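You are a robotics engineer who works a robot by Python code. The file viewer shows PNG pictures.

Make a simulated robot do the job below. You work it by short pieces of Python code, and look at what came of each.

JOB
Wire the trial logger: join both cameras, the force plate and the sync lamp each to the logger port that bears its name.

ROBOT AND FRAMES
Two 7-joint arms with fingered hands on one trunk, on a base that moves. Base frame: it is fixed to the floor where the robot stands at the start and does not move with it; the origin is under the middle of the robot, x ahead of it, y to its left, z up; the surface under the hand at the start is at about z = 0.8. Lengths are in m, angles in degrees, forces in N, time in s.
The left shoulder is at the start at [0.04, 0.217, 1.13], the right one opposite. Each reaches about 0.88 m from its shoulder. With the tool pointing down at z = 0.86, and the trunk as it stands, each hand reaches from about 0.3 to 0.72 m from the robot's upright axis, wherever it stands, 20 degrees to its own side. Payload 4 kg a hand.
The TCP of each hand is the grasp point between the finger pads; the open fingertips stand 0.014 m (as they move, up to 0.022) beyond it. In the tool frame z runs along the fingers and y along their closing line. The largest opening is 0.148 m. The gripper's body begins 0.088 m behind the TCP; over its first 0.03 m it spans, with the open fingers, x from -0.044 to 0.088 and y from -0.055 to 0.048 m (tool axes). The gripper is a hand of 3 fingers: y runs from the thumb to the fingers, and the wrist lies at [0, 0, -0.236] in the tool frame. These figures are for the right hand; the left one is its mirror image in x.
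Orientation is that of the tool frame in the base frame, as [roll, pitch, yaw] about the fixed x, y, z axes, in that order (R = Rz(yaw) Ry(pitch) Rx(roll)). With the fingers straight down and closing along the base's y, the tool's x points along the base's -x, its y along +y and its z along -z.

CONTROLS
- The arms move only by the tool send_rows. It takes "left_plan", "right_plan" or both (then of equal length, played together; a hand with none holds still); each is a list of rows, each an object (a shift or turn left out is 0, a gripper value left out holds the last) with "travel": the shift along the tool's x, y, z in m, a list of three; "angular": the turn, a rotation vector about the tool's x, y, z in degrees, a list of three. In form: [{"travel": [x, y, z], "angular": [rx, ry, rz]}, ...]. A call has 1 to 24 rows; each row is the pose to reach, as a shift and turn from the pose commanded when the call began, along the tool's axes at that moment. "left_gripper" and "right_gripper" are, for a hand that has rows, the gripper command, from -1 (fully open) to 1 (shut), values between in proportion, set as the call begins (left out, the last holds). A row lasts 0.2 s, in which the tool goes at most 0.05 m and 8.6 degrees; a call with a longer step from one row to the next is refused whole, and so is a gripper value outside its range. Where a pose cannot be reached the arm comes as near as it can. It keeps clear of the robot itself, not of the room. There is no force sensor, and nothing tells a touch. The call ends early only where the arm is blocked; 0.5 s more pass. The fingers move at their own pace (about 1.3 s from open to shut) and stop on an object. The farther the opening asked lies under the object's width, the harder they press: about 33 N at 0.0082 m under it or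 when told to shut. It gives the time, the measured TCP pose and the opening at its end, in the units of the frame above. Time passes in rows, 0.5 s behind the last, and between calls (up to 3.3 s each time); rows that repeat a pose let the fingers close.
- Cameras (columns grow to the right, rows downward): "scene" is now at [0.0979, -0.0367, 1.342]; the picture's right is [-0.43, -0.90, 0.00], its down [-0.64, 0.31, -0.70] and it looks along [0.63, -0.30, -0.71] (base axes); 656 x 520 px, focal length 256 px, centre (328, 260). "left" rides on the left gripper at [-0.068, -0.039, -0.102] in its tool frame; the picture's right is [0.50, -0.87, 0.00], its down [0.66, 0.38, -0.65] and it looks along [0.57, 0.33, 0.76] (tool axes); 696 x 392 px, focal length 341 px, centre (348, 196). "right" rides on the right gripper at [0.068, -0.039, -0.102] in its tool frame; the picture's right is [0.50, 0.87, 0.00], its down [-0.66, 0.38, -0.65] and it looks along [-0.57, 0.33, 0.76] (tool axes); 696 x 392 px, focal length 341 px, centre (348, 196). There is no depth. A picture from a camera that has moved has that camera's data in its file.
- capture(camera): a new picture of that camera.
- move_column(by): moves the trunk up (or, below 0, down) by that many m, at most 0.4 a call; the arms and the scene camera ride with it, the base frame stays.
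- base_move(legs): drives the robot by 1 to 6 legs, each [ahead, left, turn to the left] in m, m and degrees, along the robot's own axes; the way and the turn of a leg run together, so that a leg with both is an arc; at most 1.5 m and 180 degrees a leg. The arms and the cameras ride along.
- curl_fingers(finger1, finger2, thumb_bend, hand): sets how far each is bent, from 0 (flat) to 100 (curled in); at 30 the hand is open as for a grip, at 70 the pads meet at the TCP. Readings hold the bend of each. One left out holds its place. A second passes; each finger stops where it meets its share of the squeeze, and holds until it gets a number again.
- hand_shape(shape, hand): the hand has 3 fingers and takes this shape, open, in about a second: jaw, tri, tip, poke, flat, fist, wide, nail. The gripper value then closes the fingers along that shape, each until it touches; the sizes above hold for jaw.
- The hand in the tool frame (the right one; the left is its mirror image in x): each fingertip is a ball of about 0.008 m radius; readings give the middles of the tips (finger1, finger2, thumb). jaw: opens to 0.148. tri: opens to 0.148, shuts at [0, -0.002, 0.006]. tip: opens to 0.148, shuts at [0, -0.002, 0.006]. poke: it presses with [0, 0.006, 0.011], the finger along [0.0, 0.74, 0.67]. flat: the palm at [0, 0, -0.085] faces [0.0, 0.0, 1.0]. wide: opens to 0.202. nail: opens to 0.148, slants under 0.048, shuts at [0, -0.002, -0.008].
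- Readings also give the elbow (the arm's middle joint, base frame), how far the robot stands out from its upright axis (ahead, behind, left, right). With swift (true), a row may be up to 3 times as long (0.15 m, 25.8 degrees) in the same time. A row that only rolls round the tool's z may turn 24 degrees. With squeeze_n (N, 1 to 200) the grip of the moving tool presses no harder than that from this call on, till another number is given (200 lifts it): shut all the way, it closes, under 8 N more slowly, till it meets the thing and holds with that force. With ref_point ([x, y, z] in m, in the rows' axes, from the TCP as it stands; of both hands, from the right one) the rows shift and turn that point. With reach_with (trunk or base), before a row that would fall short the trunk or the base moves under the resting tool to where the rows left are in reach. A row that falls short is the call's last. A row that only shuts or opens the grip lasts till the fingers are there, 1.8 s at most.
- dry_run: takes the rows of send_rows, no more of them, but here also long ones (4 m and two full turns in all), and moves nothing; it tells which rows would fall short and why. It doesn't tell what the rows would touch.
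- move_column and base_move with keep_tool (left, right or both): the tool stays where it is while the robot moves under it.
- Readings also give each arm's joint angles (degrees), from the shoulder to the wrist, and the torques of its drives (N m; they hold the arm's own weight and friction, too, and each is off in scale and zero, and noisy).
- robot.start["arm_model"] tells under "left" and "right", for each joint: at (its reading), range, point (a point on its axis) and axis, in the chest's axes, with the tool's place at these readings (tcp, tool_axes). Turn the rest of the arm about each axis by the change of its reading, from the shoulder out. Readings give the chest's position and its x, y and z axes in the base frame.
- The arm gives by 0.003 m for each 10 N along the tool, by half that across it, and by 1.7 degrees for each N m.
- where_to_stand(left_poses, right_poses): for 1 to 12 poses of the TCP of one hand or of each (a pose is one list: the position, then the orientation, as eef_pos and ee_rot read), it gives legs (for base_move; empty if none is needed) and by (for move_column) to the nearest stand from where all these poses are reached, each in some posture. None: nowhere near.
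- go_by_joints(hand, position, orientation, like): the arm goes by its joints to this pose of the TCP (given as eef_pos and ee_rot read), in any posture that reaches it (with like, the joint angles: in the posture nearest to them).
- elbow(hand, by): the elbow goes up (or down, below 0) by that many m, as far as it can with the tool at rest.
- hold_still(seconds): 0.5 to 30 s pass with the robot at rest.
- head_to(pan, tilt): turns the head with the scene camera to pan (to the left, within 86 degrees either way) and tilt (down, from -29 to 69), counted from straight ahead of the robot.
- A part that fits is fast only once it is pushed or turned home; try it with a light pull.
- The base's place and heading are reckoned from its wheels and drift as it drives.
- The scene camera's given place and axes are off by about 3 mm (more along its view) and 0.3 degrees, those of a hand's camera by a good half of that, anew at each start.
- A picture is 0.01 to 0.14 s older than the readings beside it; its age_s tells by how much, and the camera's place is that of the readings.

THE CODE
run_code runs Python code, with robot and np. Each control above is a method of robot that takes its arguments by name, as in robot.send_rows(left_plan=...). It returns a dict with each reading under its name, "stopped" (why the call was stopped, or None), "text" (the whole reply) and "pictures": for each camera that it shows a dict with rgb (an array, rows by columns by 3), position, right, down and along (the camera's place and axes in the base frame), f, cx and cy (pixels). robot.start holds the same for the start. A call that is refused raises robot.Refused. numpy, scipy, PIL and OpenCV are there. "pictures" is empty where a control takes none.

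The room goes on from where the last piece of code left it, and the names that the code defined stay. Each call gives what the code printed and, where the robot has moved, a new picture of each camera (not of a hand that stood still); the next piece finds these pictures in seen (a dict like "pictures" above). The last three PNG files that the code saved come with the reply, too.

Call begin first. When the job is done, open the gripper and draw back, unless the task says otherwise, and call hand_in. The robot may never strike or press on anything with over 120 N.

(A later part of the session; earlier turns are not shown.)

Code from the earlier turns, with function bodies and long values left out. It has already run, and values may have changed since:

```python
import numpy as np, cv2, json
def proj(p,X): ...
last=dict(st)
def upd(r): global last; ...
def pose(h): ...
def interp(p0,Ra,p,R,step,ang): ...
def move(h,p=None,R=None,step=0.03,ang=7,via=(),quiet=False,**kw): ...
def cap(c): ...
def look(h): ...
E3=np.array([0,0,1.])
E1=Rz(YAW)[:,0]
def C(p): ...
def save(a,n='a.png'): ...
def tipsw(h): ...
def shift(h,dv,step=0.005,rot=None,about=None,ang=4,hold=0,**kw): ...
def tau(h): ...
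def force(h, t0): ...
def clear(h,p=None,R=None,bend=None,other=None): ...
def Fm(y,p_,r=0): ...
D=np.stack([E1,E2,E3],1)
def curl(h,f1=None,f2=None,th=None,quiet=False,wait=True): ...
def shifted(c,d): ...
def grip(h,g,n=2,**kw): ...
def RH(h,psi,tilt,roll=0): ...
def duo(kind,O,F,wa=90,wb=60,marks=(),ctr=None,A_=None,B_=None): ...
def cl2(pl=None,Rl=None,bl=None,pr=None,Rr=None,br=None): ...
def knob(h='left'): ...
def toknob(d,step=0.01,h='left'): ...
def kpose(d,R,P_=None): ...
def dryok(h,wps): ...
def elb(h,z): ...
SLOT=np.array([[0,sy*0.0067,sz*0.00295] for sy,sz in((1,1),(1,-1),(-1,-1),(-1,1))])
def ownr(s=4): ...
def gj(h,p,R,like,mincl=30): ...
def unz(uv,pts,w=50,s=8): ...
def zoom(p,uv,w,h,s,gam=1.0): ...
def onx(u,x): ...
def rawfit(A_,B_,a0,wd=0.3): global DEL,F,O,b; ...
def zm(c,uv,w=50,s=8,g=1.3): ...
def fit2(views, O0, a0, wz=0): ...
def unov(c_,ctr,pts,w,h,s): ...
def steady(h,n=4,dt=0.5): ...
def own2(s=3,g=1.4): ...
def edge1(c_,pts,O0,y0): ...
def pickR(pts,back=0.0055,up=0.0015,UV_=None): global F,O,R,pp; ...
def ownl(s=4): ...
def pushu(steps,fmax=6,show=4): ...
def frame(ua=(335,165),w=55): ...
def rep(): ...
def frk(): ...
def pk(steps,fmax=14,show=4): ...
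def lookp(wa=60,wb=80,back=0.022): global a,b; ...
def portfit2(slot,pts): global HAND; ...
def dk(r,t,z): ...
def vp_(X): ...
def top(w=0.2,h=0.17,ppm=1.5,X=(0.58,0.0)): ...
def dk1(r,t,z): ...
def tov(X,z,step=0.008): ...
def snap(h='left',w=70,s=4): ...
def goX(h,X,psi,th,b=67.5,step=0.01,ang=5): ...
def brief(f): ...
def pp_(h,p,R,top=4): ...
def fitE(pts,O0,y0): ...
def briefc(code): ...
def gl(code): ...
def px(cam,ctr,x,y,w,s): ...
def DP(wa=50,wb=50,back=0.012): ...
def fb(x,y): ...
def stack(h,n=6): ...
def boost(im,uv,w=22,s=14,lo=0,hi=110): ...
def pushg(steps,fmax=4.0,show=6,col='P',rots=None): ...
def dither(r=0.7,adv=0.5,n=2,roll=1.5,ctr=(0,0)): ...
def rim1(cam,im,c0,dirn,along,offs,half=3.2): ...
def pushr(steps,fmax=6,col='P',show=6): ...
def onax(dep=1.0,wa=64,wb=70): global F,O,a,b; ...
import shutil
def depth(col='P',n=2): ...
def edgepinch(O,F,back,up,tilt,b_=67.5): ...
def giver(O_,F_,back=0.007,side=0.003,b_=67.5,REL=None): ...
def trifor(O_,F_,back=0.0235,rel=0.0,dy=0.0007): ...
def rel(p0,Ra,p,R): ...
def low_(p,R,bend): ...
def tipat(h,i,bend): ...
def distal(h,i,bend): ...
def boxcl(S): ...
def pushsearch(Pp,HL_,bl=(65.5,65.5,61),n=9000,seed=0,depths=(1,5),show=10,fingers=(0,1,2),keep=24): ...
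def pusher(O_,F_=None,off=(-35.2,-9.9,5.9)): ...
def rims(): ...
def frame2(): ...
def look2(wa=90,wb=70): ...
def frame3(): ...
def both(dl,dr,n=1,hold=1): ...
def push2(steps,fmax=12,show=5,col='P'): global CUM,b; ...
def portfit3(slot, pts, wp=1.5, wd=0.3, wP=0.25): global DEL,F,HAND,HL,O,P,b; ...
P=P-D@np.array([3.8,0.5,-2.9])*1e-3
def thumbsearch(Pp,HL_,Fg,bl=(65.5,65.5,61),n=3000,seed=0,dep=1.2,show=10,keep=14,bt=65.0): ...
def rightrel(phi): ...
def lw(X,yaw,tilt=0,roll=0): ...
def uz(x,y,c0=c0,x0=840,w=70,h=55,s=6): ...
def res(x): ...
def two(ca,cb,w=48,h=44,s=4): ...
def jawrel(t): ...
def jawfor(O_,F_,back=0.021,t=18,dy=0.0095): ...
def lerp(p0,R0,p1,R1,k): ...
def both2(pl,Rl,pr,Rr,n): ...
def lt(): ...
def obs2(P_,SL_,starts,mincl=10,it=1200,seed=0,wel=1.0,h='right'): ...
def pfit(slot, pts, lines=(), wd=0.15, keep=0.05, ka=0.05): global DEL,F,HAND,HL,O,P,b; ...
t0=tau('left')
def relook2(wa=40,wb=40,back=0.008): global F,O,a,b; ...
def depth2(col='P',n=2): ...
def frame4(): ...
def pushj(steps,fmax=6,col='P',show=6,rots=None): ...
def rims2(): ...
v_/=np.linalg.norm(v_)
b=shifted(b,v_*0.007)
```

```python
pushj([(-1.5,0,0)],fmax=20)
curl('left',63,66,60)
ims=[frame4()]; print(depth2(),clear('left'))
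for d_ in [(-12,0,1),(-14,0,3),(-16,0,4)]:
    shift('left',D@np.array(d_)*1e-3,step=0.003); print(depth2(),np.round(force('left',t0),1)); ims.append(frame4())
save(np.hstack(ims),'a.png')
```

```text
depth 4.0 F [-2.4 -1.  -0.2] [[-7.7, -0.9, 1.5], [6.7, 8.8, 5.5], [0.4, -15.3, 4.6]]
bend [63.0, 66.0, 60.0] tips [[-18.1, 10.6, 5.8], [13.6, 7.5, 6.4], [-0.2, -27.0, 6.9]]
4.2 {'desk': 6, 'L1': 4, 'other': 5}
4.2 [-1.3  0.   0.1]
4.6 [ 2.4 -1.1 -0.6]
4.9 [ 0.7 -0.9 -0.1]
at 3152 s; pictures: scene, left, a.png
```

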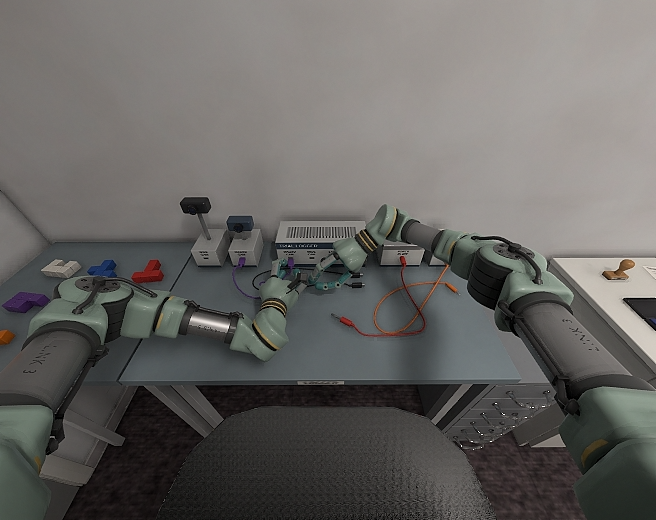

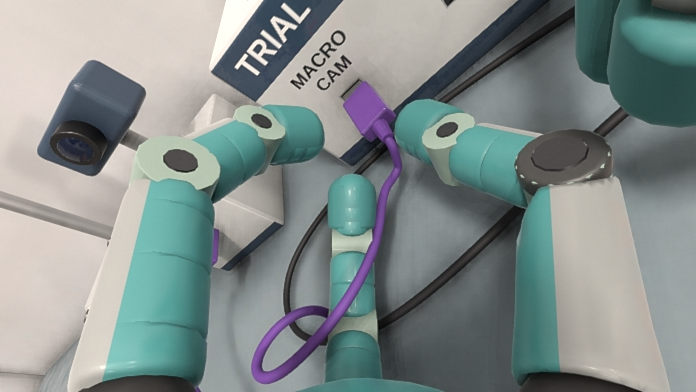

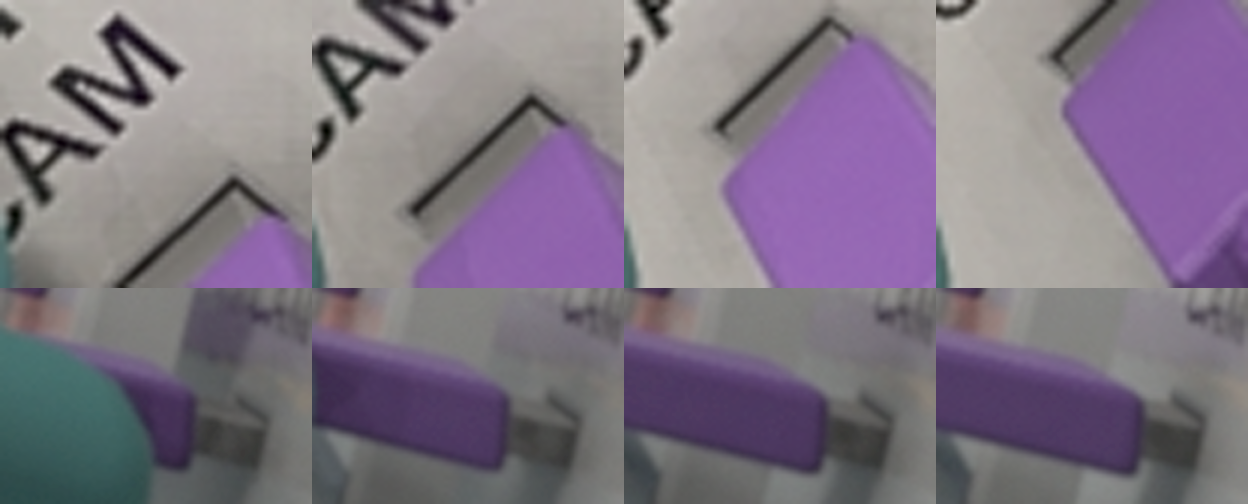

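```python
Rk=RH('left',0,12)
def axpose(d,R): return P+D@np.array(d,float)*1e-3-R@np.array([0,0,0.006])
p_,R_=pose('left'); print((p_+R_[:,2]*0.006-P)@D*1e3)
w1=(p_+E3*0.008-E1*0.004,R_); w2=(axpose((-64,0,14),Rk),Rk); w3=(axpose((-58,0,2),Rk),Rk)
for q_ in interp(w1[0],w1[1],w2[0],Rk,0.02,12): print(clear('left',*q_,(64,64,62)),end=' ')
print(dryok('left',[w1,w2,w3]))
curl('left',63.5,63.5,62.5)
move('left',w3[0],Rk,via=[w1,w2],step=0.004,ang=4)
print(depth2(),np.round(force('left',t0),1),last['left_elbow'])
O=P-E1*0.005;F=D
a=C(look('left'));b=dict(b);b['rgb']=cap('right')['rgb']
duo('U',O,F,wa=70,wb=90,marks=list(P+SLOT@D.T)+list(tipsw('left')),ctr=P-E1*0.03)
```

```text
[-60.6651   3.7737  10.463 ]
{'desk': 15, 'L1': 50, 'other': 9} {'desk': 10, 'L1': 50, 'other': 10} {'desk': 7, 'L1': 51, 'other': 14} {'desk': 6, 'L1': 51, 'other': 20} {'desk': 7, 'L1': 50, 'other': 28} {'desk': 10, 'L1': 50, 'other': 36} {'desk': 14, 'L1': 49, 'other': 38} {'desk': 20, 'L1': 49, 'other': 29} {'desk': 28, 'L1': 48, 'other': 21} True
bend [63.0, 63.0, 62.0] tips [[-18.1, 10.6, 5.8], [17.9, 9.7, 5.8], [-0.4, -22.0, 5.4]]
left at [ 0.6349 -0.1106  0.8427] err mm [-2.2 -0.1 -0.8] deg [-0.1 -0.3  0.2] q [46.3, 29.7, -78.5, 106.8, -1.6, -87.8, -66.9]
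6.0 [ 7.5  0.4 -1.4] [0.3223, 0.1793, 0.9135]
at 3161 s; pictures: scene, left, a.png
```

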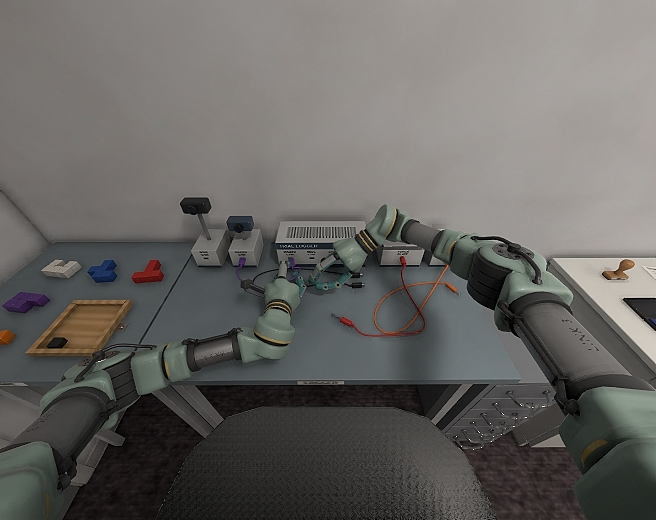

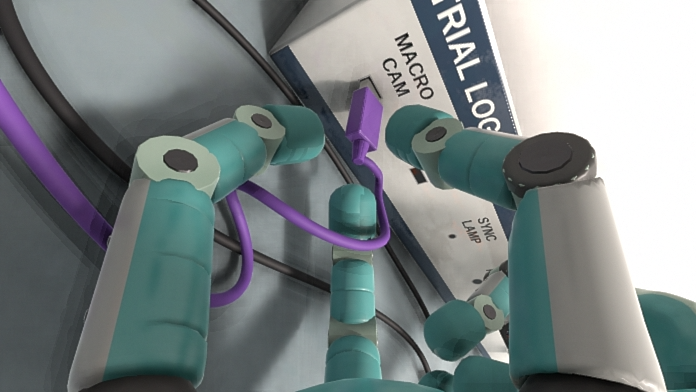

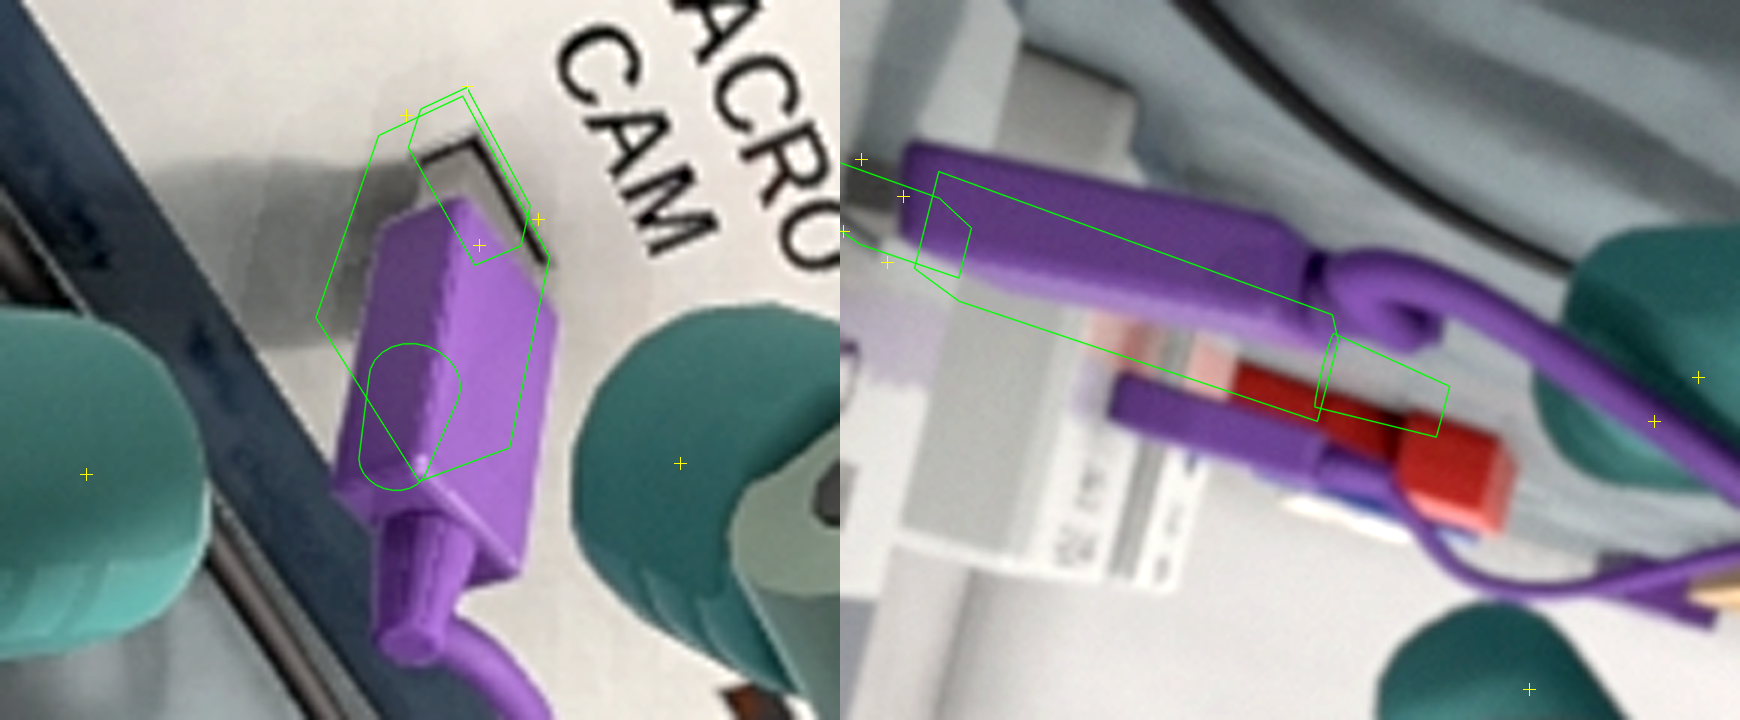

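```python
elb('left',1.0)
t0=tau('left'); ims=[]
for d_ in [(-15,0,0),(-15,0,0),(-15,0,4)]:
    shift('left',D@np.array(d_)*1e-3,step=0.003); print(depth2(),np.round(force('left',t0),1),clear('left')); ims.append(C(look('left'))['rgb'][:,100:600])
save(np.hstack(ims),'a.png')
```

```text
elbow [0.3814, 0.1671, 0.9993] [66.2, 28.9, -106.4, 106.8, 10.6, -99.6, -41.3]
5.8 [ 1.4 -0.7 -0.7] {'desk': 13, 'L1': 58, 'other': 28}
5.7 [ 4.3 -0.8 -1.4] {'desk': 15, 'L1': 73, 'other': 33}
5.6 [ 3.5 -0.8 -1. ] {'desk': 19, 'L1': 88, 'other': 32}
at 3169 s; pictures: scene, left, a.png
```

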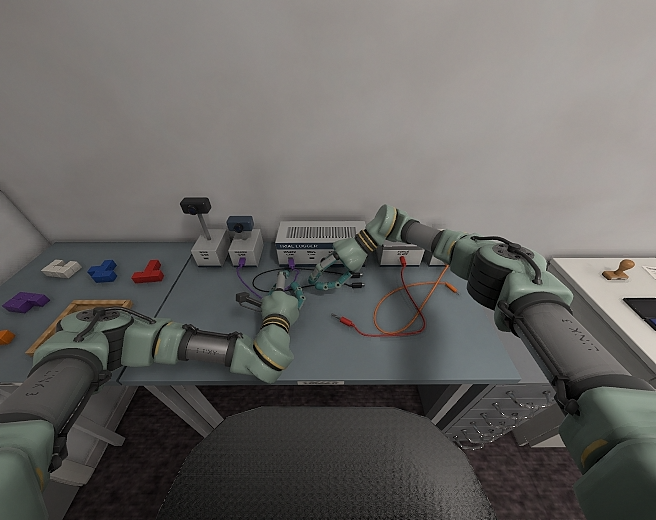

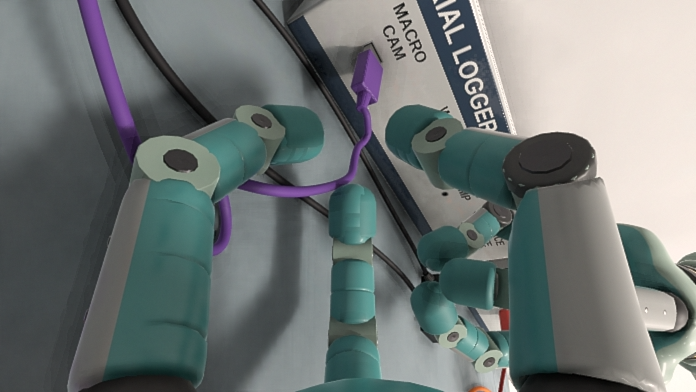

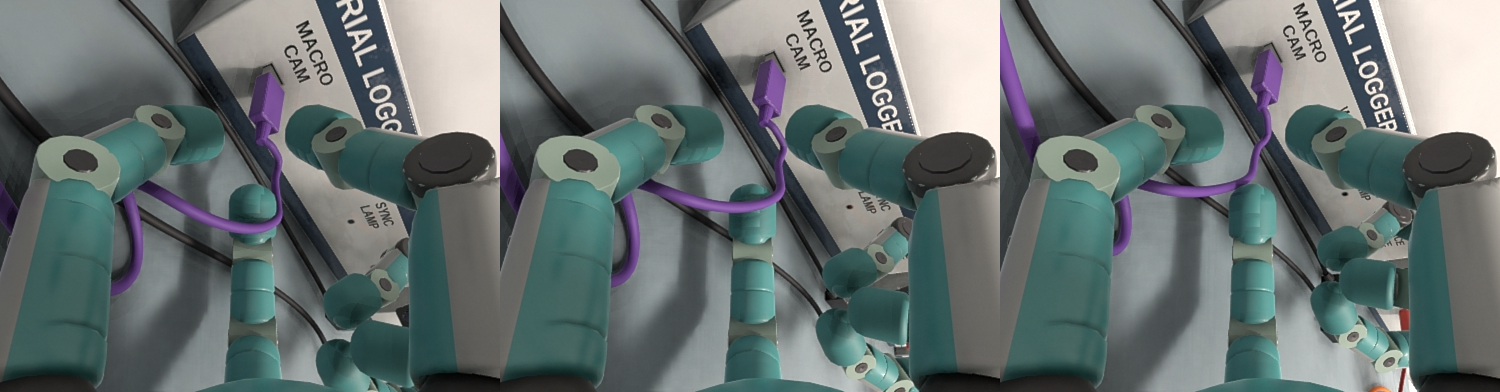

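```python
shift('left',D@np.array([-12,0,2])*1e-3,step=0.003)
shift('left',D@np.array([0,0,45])*1e-3,step=0.006)
print(depth2())
upd(robot.hand_shape(shape='tri',hand='left')) if False else None
print(clear('left',bend=(30,30,30)))
a=C(look('left'));b=dict(b);b['rgb']=cap('right')['rgb']
save(np.vstack([a['rgb'],b['rgb'][::-1,::-1]]),'a.png')
```

```text
5.5
{'desk': 40, 'L1': 113, 'other': -6}
at 3173 s; pictures: scene, left, a.png
```

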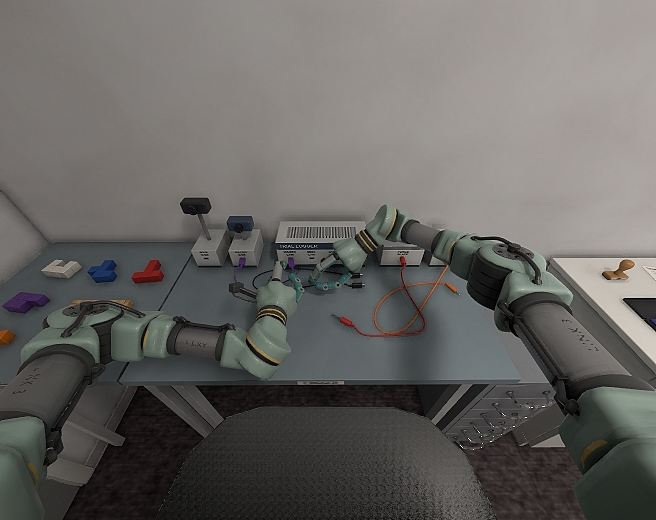

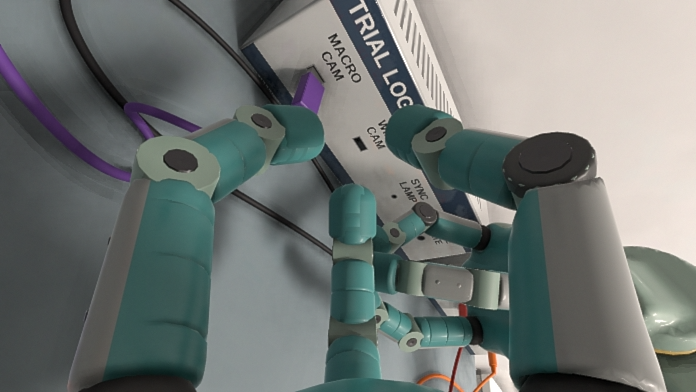

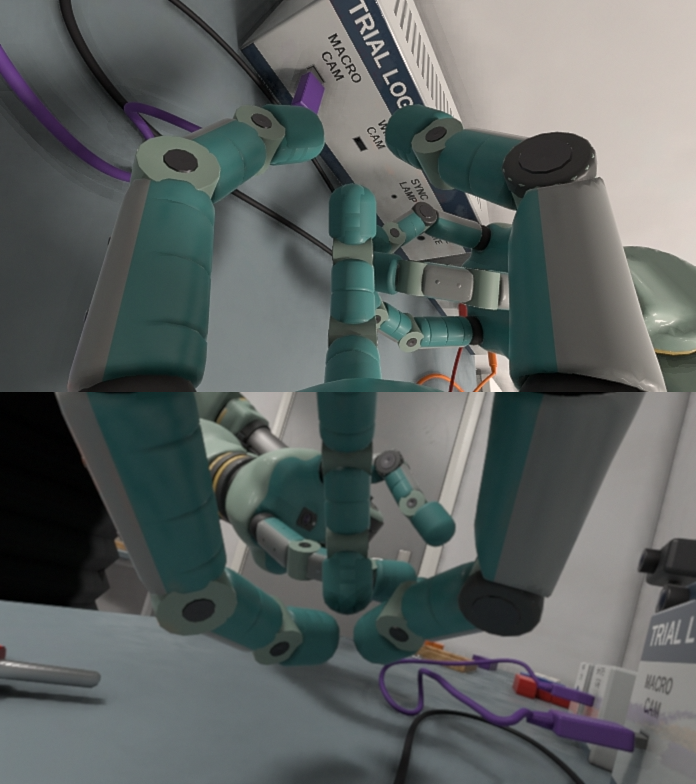

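```python
grip('left',1.0,n=8,squeeze_n=33)
kt=np.array(last['left_fingertips']).mean(0); print(kt)
Rk=RH('left',0,13)
move('left',kpose((-72,-2,30),Rk),Rk,step=0.01)
move('left',kpose((-62,-2,-1),Rk),Rk,step=0.005)
print(clear('left'),depth2(),last['left_elbow'])
t0=tau('left')
O=P-E1*0.0045;F=Fm(4,5,0)
a=C(look('left'));b=dict(b);b['rgb']=cap('right')['rgb']
duo('U',O,F,wa=60,wb=90,marks=list(P+SLOT@D.T)+[knob()],ctr=P-E1*0.028)
```

```text
g 1.0 width 0.0 bend [71.0, 71.0, 71.0] tips [[-5.7, 3.0, 6.4], [5.2, 3.0, 5.9], [-0.1, -6.4, 4.7]]
[-0.0002 -0.0001  0.0057]
left at [ 0.6227 -0.111   0.8698] err mm [-0.6  0.5 -1.6] deg [ 0.4  0.1 -0.4] q [67.2, 30.6, -103.2, 113.2, 15.8, -103.1, -45.1]
left at [ 0.6328 -0.1123  0.8407] err mm [-0.5  0.1  0.3] deg [-0.3  0.3  0.2] q [65.4, 28.9, -104.5, 107.0, 11.9, -98.8, -43.4]
{'desk': 16, 'L1': 54, 'other': 27} 5.4 [0.3769, 0.1693, 0.9936]
at 3179 s; pictures: scene, left, a.png
```

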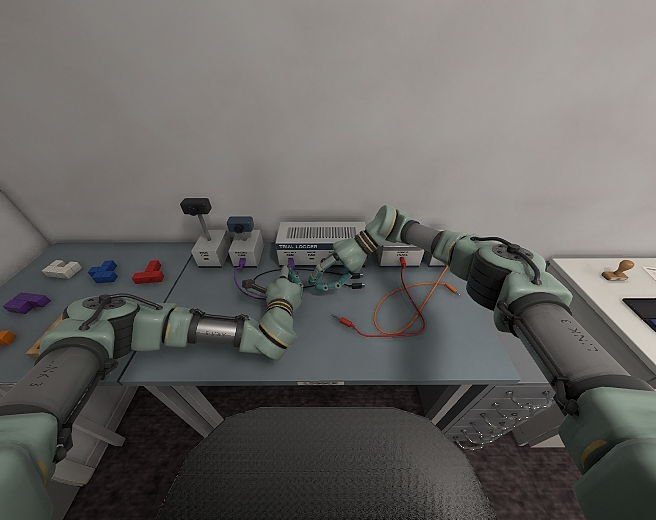

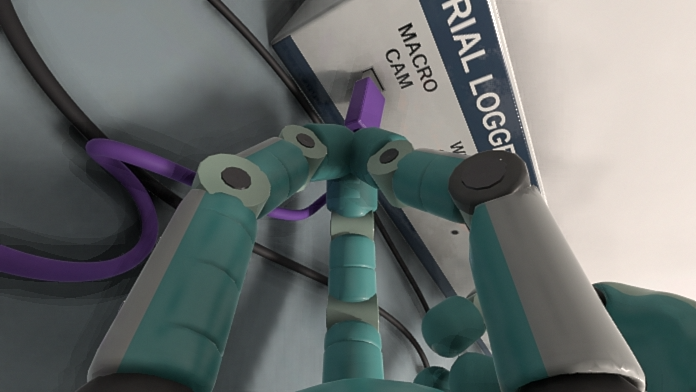

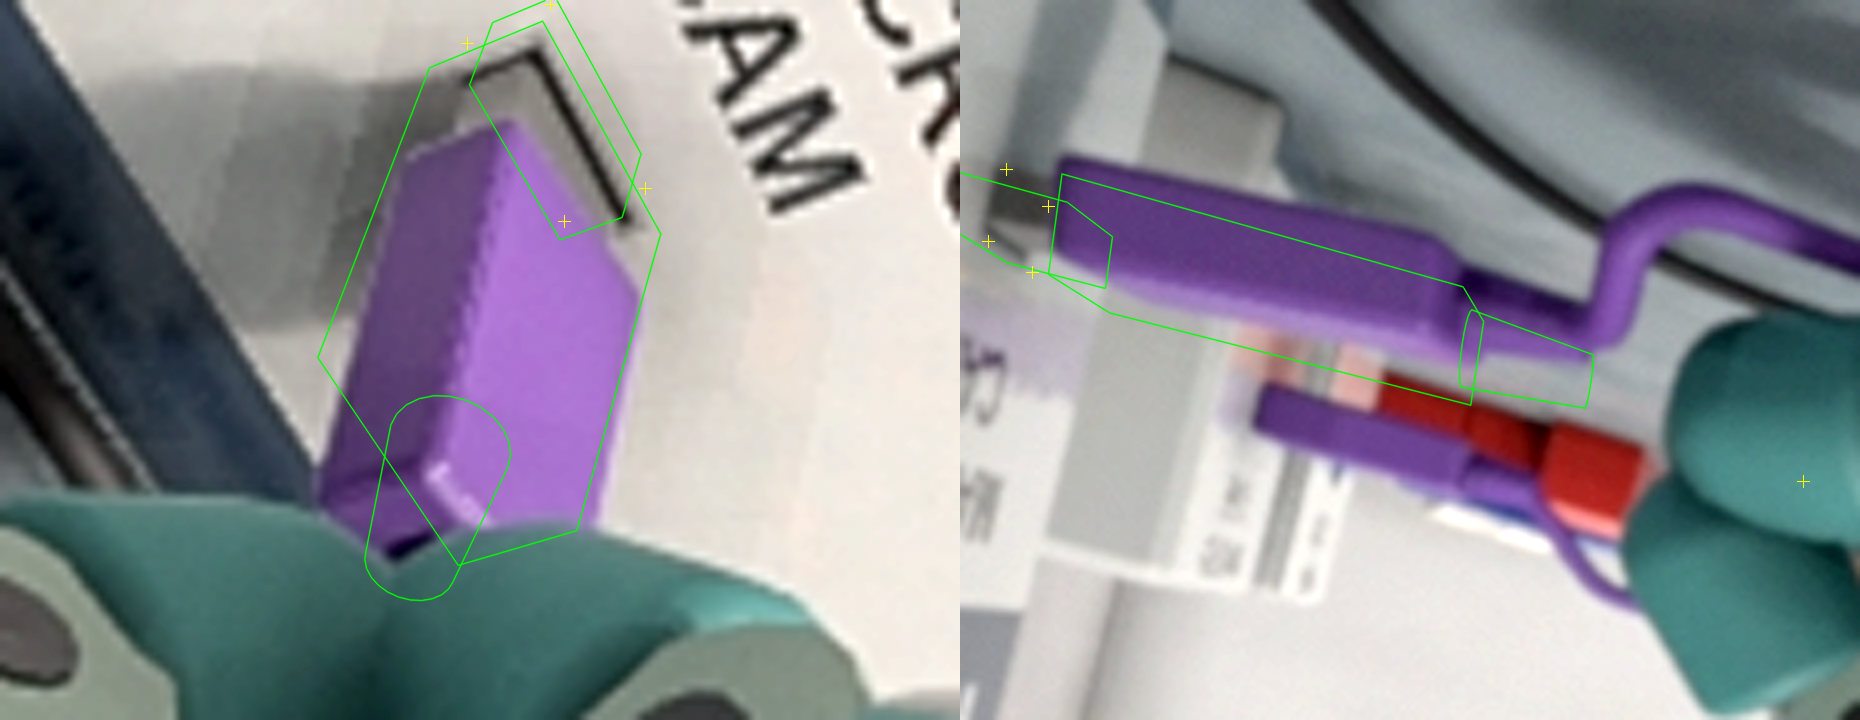

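```python
pfit([(537,42,(1,1)),(635,228,(-1,1)),(460,82,(1,-1)),(982,226,(-1,1)),(1027,259,(1,1))],
     [(510,118,(0,7.7,3.7)),(403,160,(0,7.7,-3.7)),(645,293,(0,-7.7,3.7)),(428,468,(-28,7.7,3.7)),(313,495,(-28,7.7,-3.7)),(1062,155,(0,-7.7,-3.7)),(1050,255,(0,-7.7,3.7)),(1435,232,(-28,-7.7,-3.7)),(1420,322,(-28,-7.7,3.7)),(1600,328,(-38,0,0))],wd=0.2,ka=0.02)
print('shoulder',np.round((O-P)@D*1e3,1),'rear end',np.round((O-F[:,0]*0.038-P)@D*1e3,1),'knob',np.round((knob()-P)@D*1e3,1),depth2())
```

```text
res [ 0.3  0.5 -0.3 -0.5 -0.3  0.1  0.1  0.3 -0.2 -0.   0.1 -0.4  1.1 -1.  -1.2 -1.2 -0.5  0.8  0.8  1.2 -1.4  0.1  0.  -1.2  1.3  0.9  2.9  0.6 -2.7 -0.6] 
d [-0.8 -6.6 -1. ] dP [ 1.3 -2.6 -2.3] dO [-0.1 -3.5 -3.3] ypr [13.2  8.2 -2.3] tip rel port [3.3 1.2 0.4]
left tips [[-54.4, 19.4, 7.8], [-57.2, 8.9, 8.0], [-53.6, 13.5, 16.1]]
shoulder [-5.9 -0.9 -1. ] rear end [-42.5  -9.5  -6.4] knob [-63.6   0.3   1.1] 5.1
at 3179 s; pictures: none, as the robot has not moved
```

```python
def frk2():
    l=C(look('left'));r=dict(b);r['rgb']=cap('right')['rgb']
    A=zoom(l,(366,118),56,50,4,gam=0.8);B=zoom(r,proj(r,P-E1*0.028),75,42,3,gam=0.7)[::-1,::-1][:,:448]
    return np.vstack([A,B])
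def pk2(steps,fmax=14,show=4,col='P'):
    ims=[]
    for d in steps:
        shift('left',D@np.array(d)*1e-3,step=0.0015,hold=1);F_=force('left',t0)
        print('knob',np.round((knob()-P)@D*1e3,1),'F',np.round(F_,1),'depth',depth2(col));ims.append(frk2())
        if np.linalg.norm(F_)>fmax or last.get('stopped'): break
    save(np.hstack(ims[-show:]),'a.png')
toknob((-57,-8.3,-5.5),step=0.003)
t0=tau('left')
pk2([(2,0,0),(2,0,0),(1.5,0,0),(1.5,0,0)],fmax=5)
```

```text
knob [-54.2  -8.5  -3.5] F [ 0.8 -0.4 -0.4] depth 5.1
knob [-53.2  -7.8  -4.7] F [-0.9 -1.1 -0.6] depth 5.1
knob [-52.   -7.9  -3. ] F [-2.7 -0.6 -0.2] depth 5.2
knob [-50.7 -10.2  -4.5] F [-3.  -0.8 -0.3] depth 5.7
at 3185 s; pictures: scene, left, a.png
```

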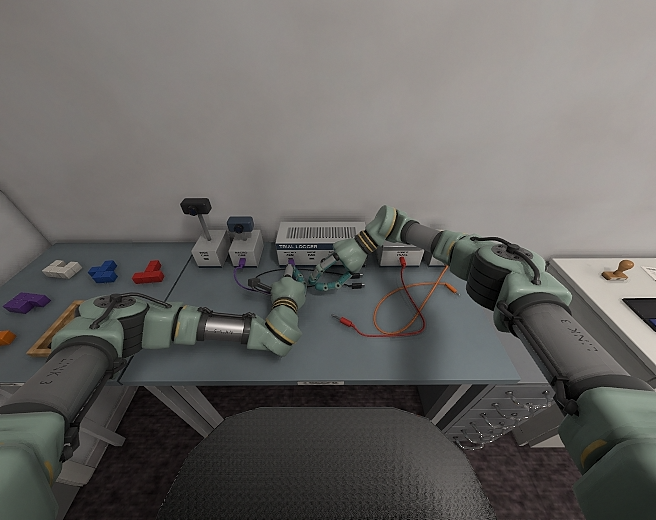

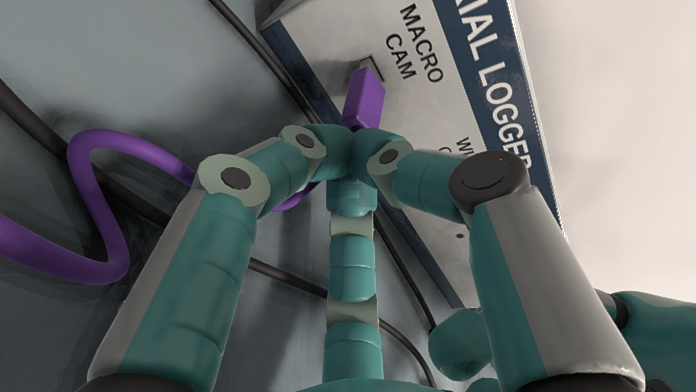

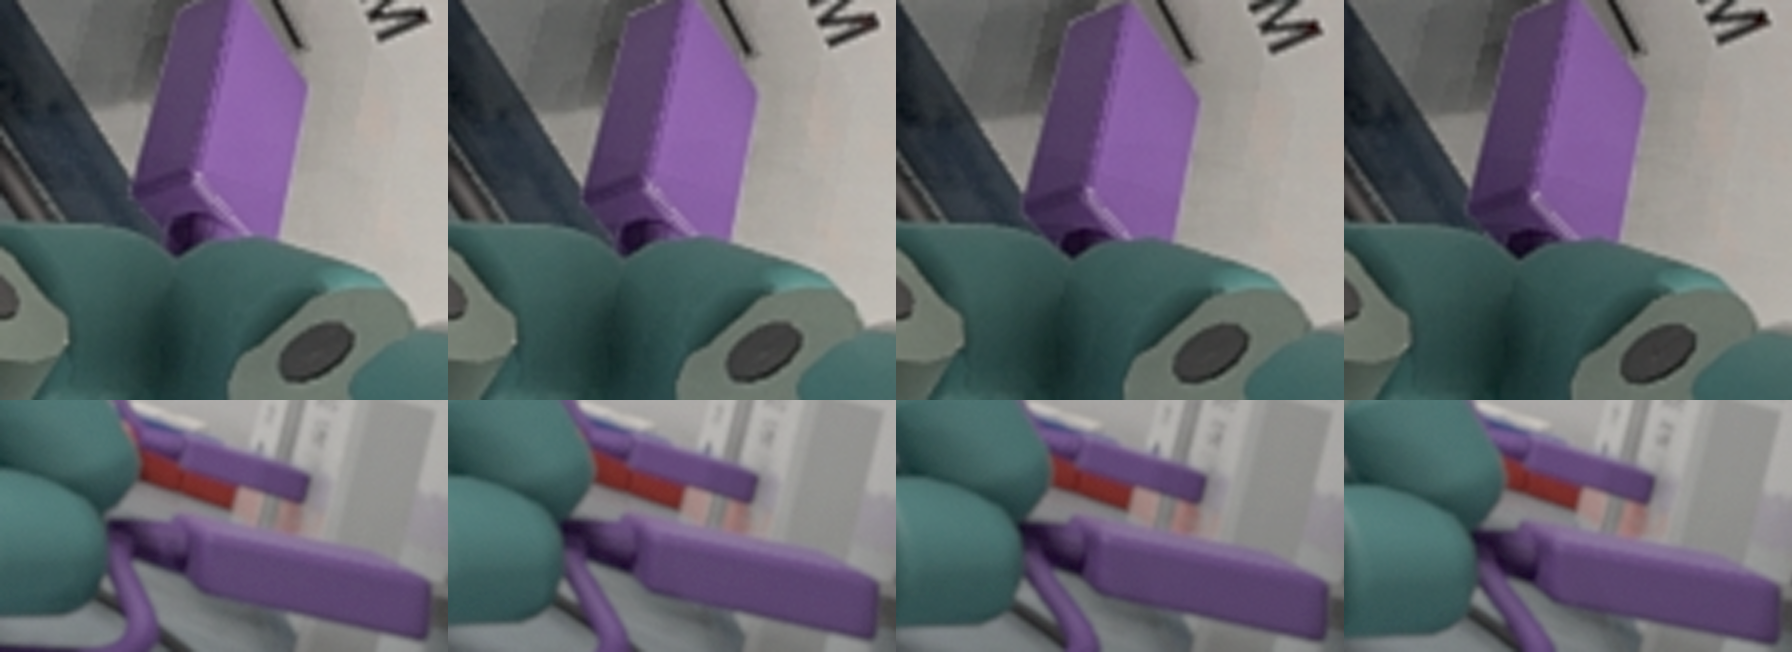

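```python
pk2([(-1.5,0,0),(0,0,-2.5),(1.5,0,0),(1,0,0)],fmax=6); shutil.copy('a.png','b.png')
pk2([(0,2,1.7),(0,2,1.7),(0,2,1.7),(0,1.5,1.2)],fmax=9)
```

```text
knob [-50.6 -10.7  -4.3] F [-1.9 -1.1 -1. ] depth 5.7
knob [-52.  -10.8  -6.7] F [-2.7 -0.6 -0.3] depth 5.4
knob [-51.7 -10.3  -6.8] F [-2.5 -0.6 -0.4] depth 5.5
knob [-49.6  -9.6  -7.5] F [-1.5 -1.3 -1.1] depth 6.0
knob [-50.1  -7.1  -4.2] F [-3.3 -1.2 -0.7] depth 6.1
knob [-48.9  -6.1  -3. ] F [-3.5 -2.3 -0.9] depth 6.6
knob [-49.8  -4.4  -1.1] F [-4.9 -2.  -1. ] depth 6.5
knob [-50.6  -2.6  -0.7] F [-3.  -2.6 -1.8] depth 6.6
at 3195 s; pictures: scene, left, b.png, a.png
```

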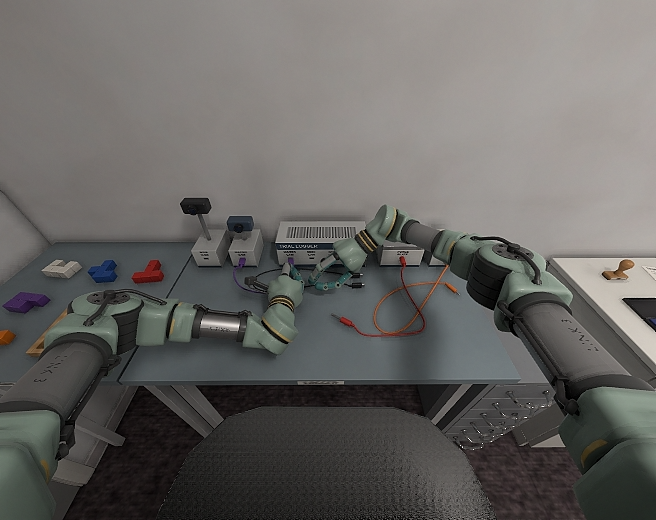

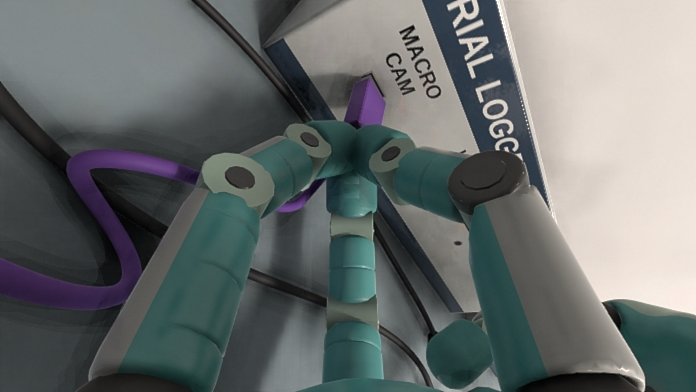

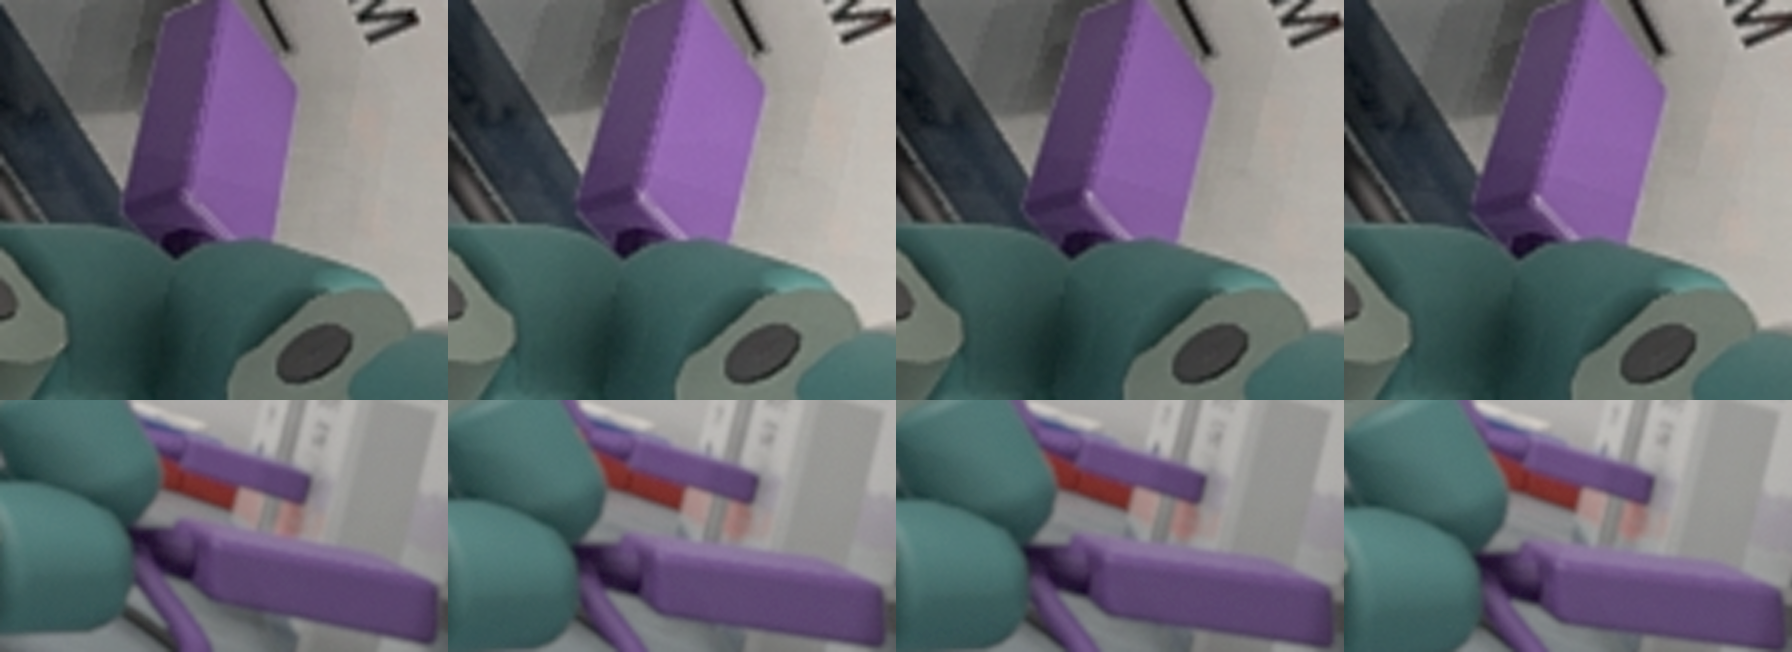

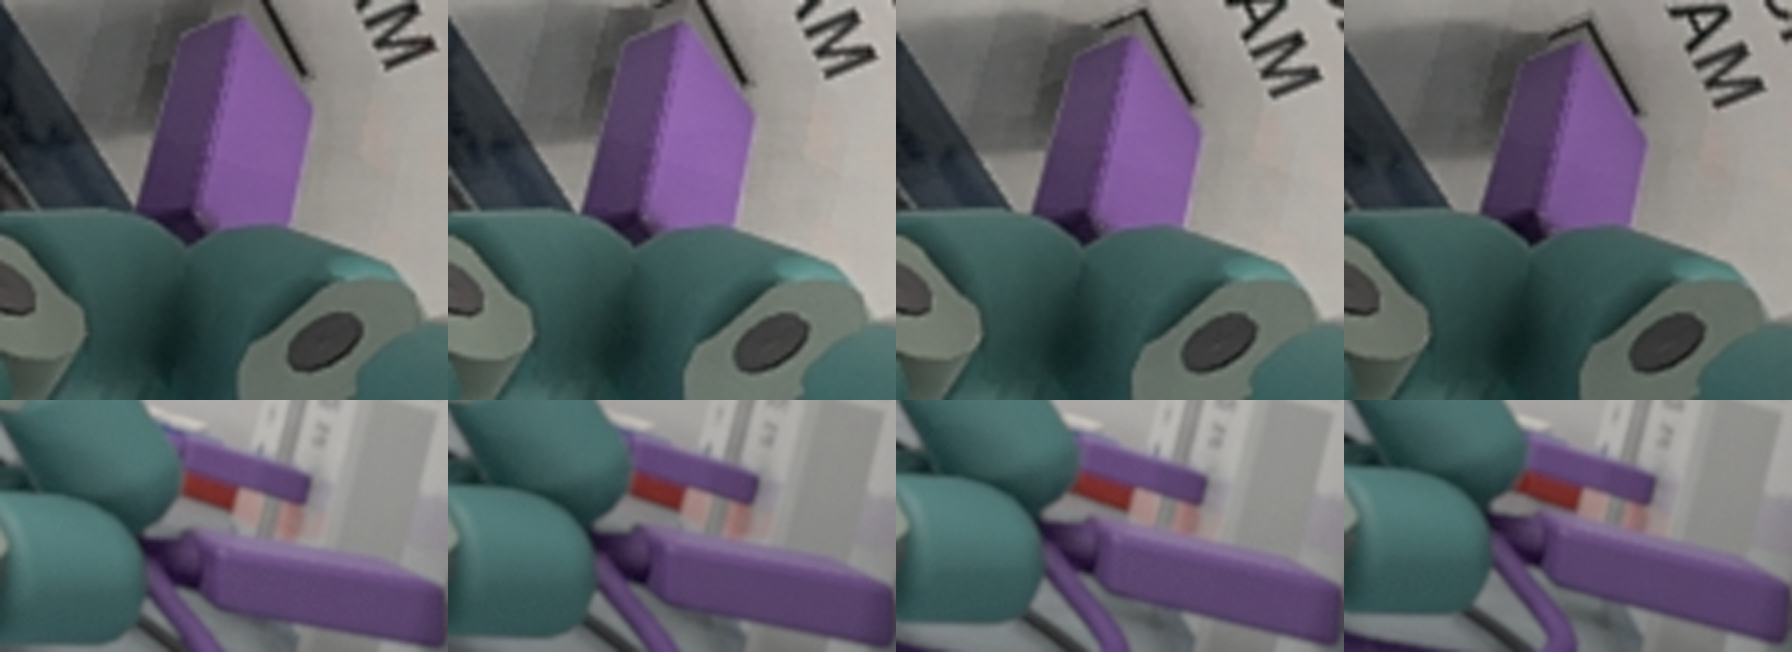

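```python
pk2([(0.3,1.5,1.2),(0.3,1.5,1.2)],fmax=12)
O=P-E1*0.0035;F=Fm(3,2,0)
a=C(look('left'));b=dict(b);b['rgb']=cap('right')['rgb']
duo('U',O,F,wa=50,wb=80,marks=list(P+SLOT@D.T)+[knob()],ctr=P-E1*0.02)
```

```text
knob [-49.2  -2.    0.4] F [-6.4 -2.  -0.8] depth 6.5
knob [-49.2  -0.6   2.3] F [-4.8 -2.2 -1.7] depth 6.3
at 3198 s; pictures: scene, left, a.png
```

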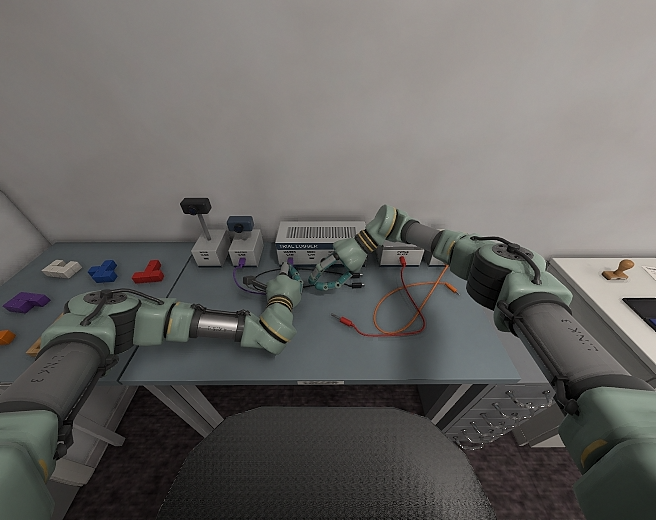

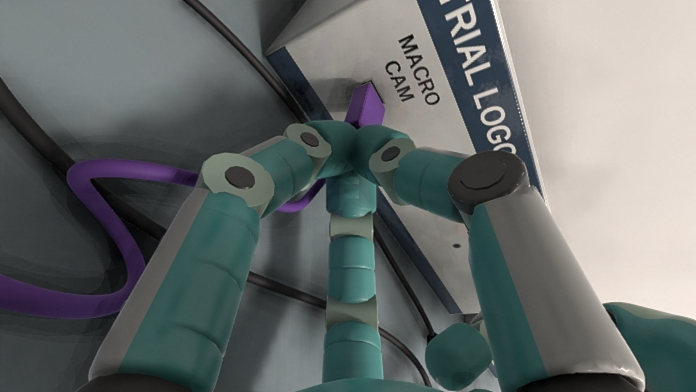

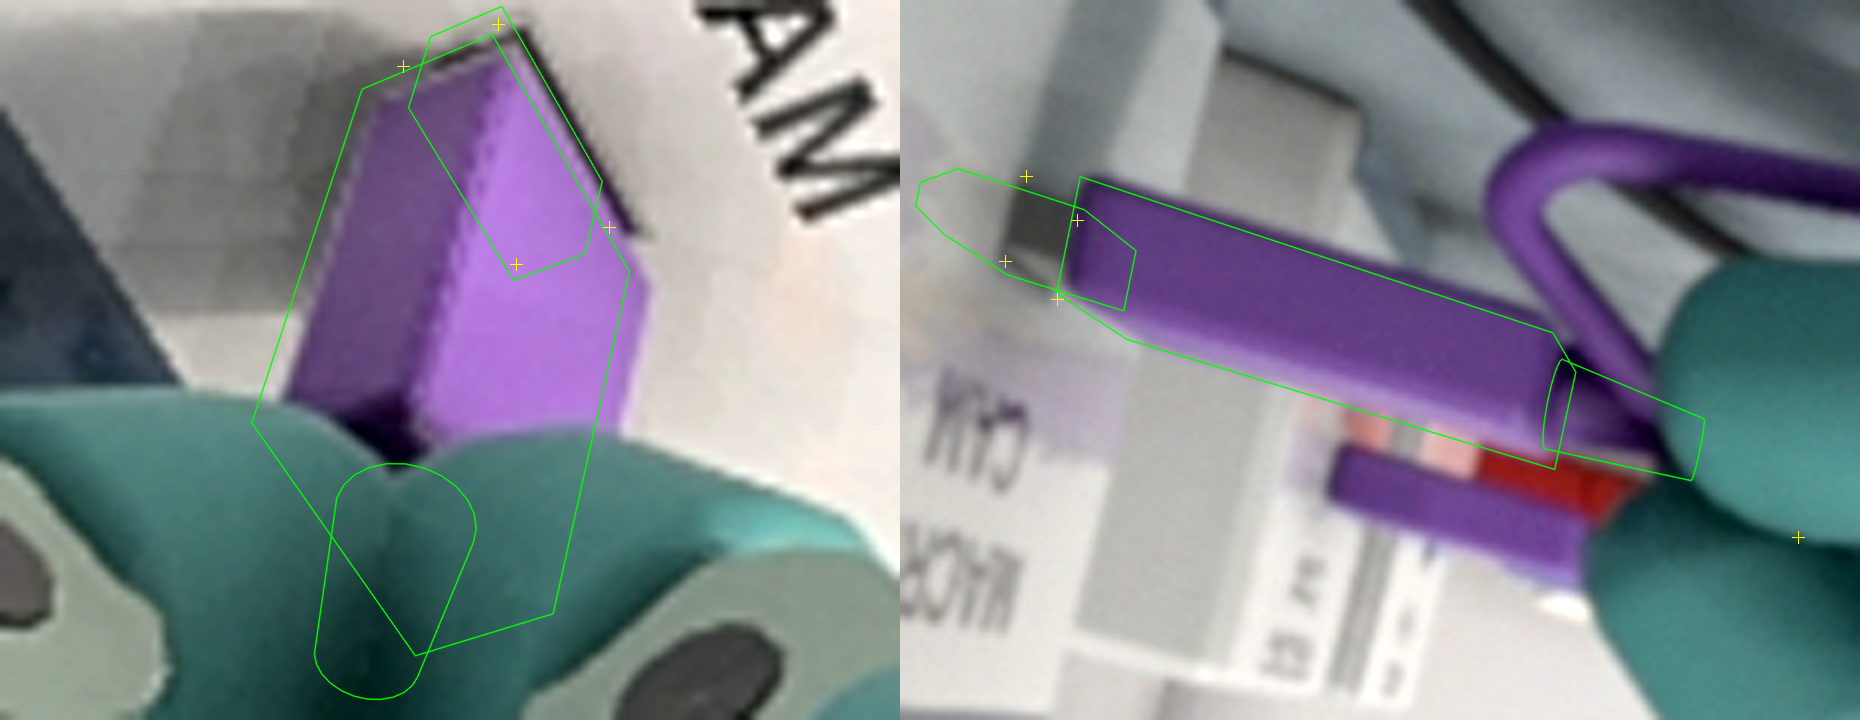

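```python
pk2([(0.8,0.6,1.0)]+[(1,0,0)]*9,fmax=22)
```

```text
knob [-50.3  -0.7   2.7] F [-7.7 -1.6 -1.2] depth 6.3
knob [-50.   -0.8   2.4] F [-10.3  -1.3  -0.8] depth 6.4
knob [-49.9  -0.9   2.3] F [-9.9 -1.7 -1.2] depth 6.5
knob [-48.5   0.2   3.1] F [-11.7  -1.5  -1.1] depth 6.7
knob [-45.6   0.3   1.4] F [-9.7 -1.7 -1.1] depth 9.3
knob [-45.4   0.4   1.4] F [-10.2  -0.8  -0.7] depth 9.4
knob [-45.1   0.6   0.9] F [-11.8  -1.   -0.6] depth 9.6
knob [-44.9   0.2   1.1] F [-11.6  -0.9  -1.1] depth 9.6
knob [-44.7   0.4   0.5] F [-15.2   0.2  -0.4] depth 9.8
knob [-44.9   1.    0.8] F [-16.6   0.3  -0.6] depth 9.9
at 3208 s; pictures: scene, left, a.png
```

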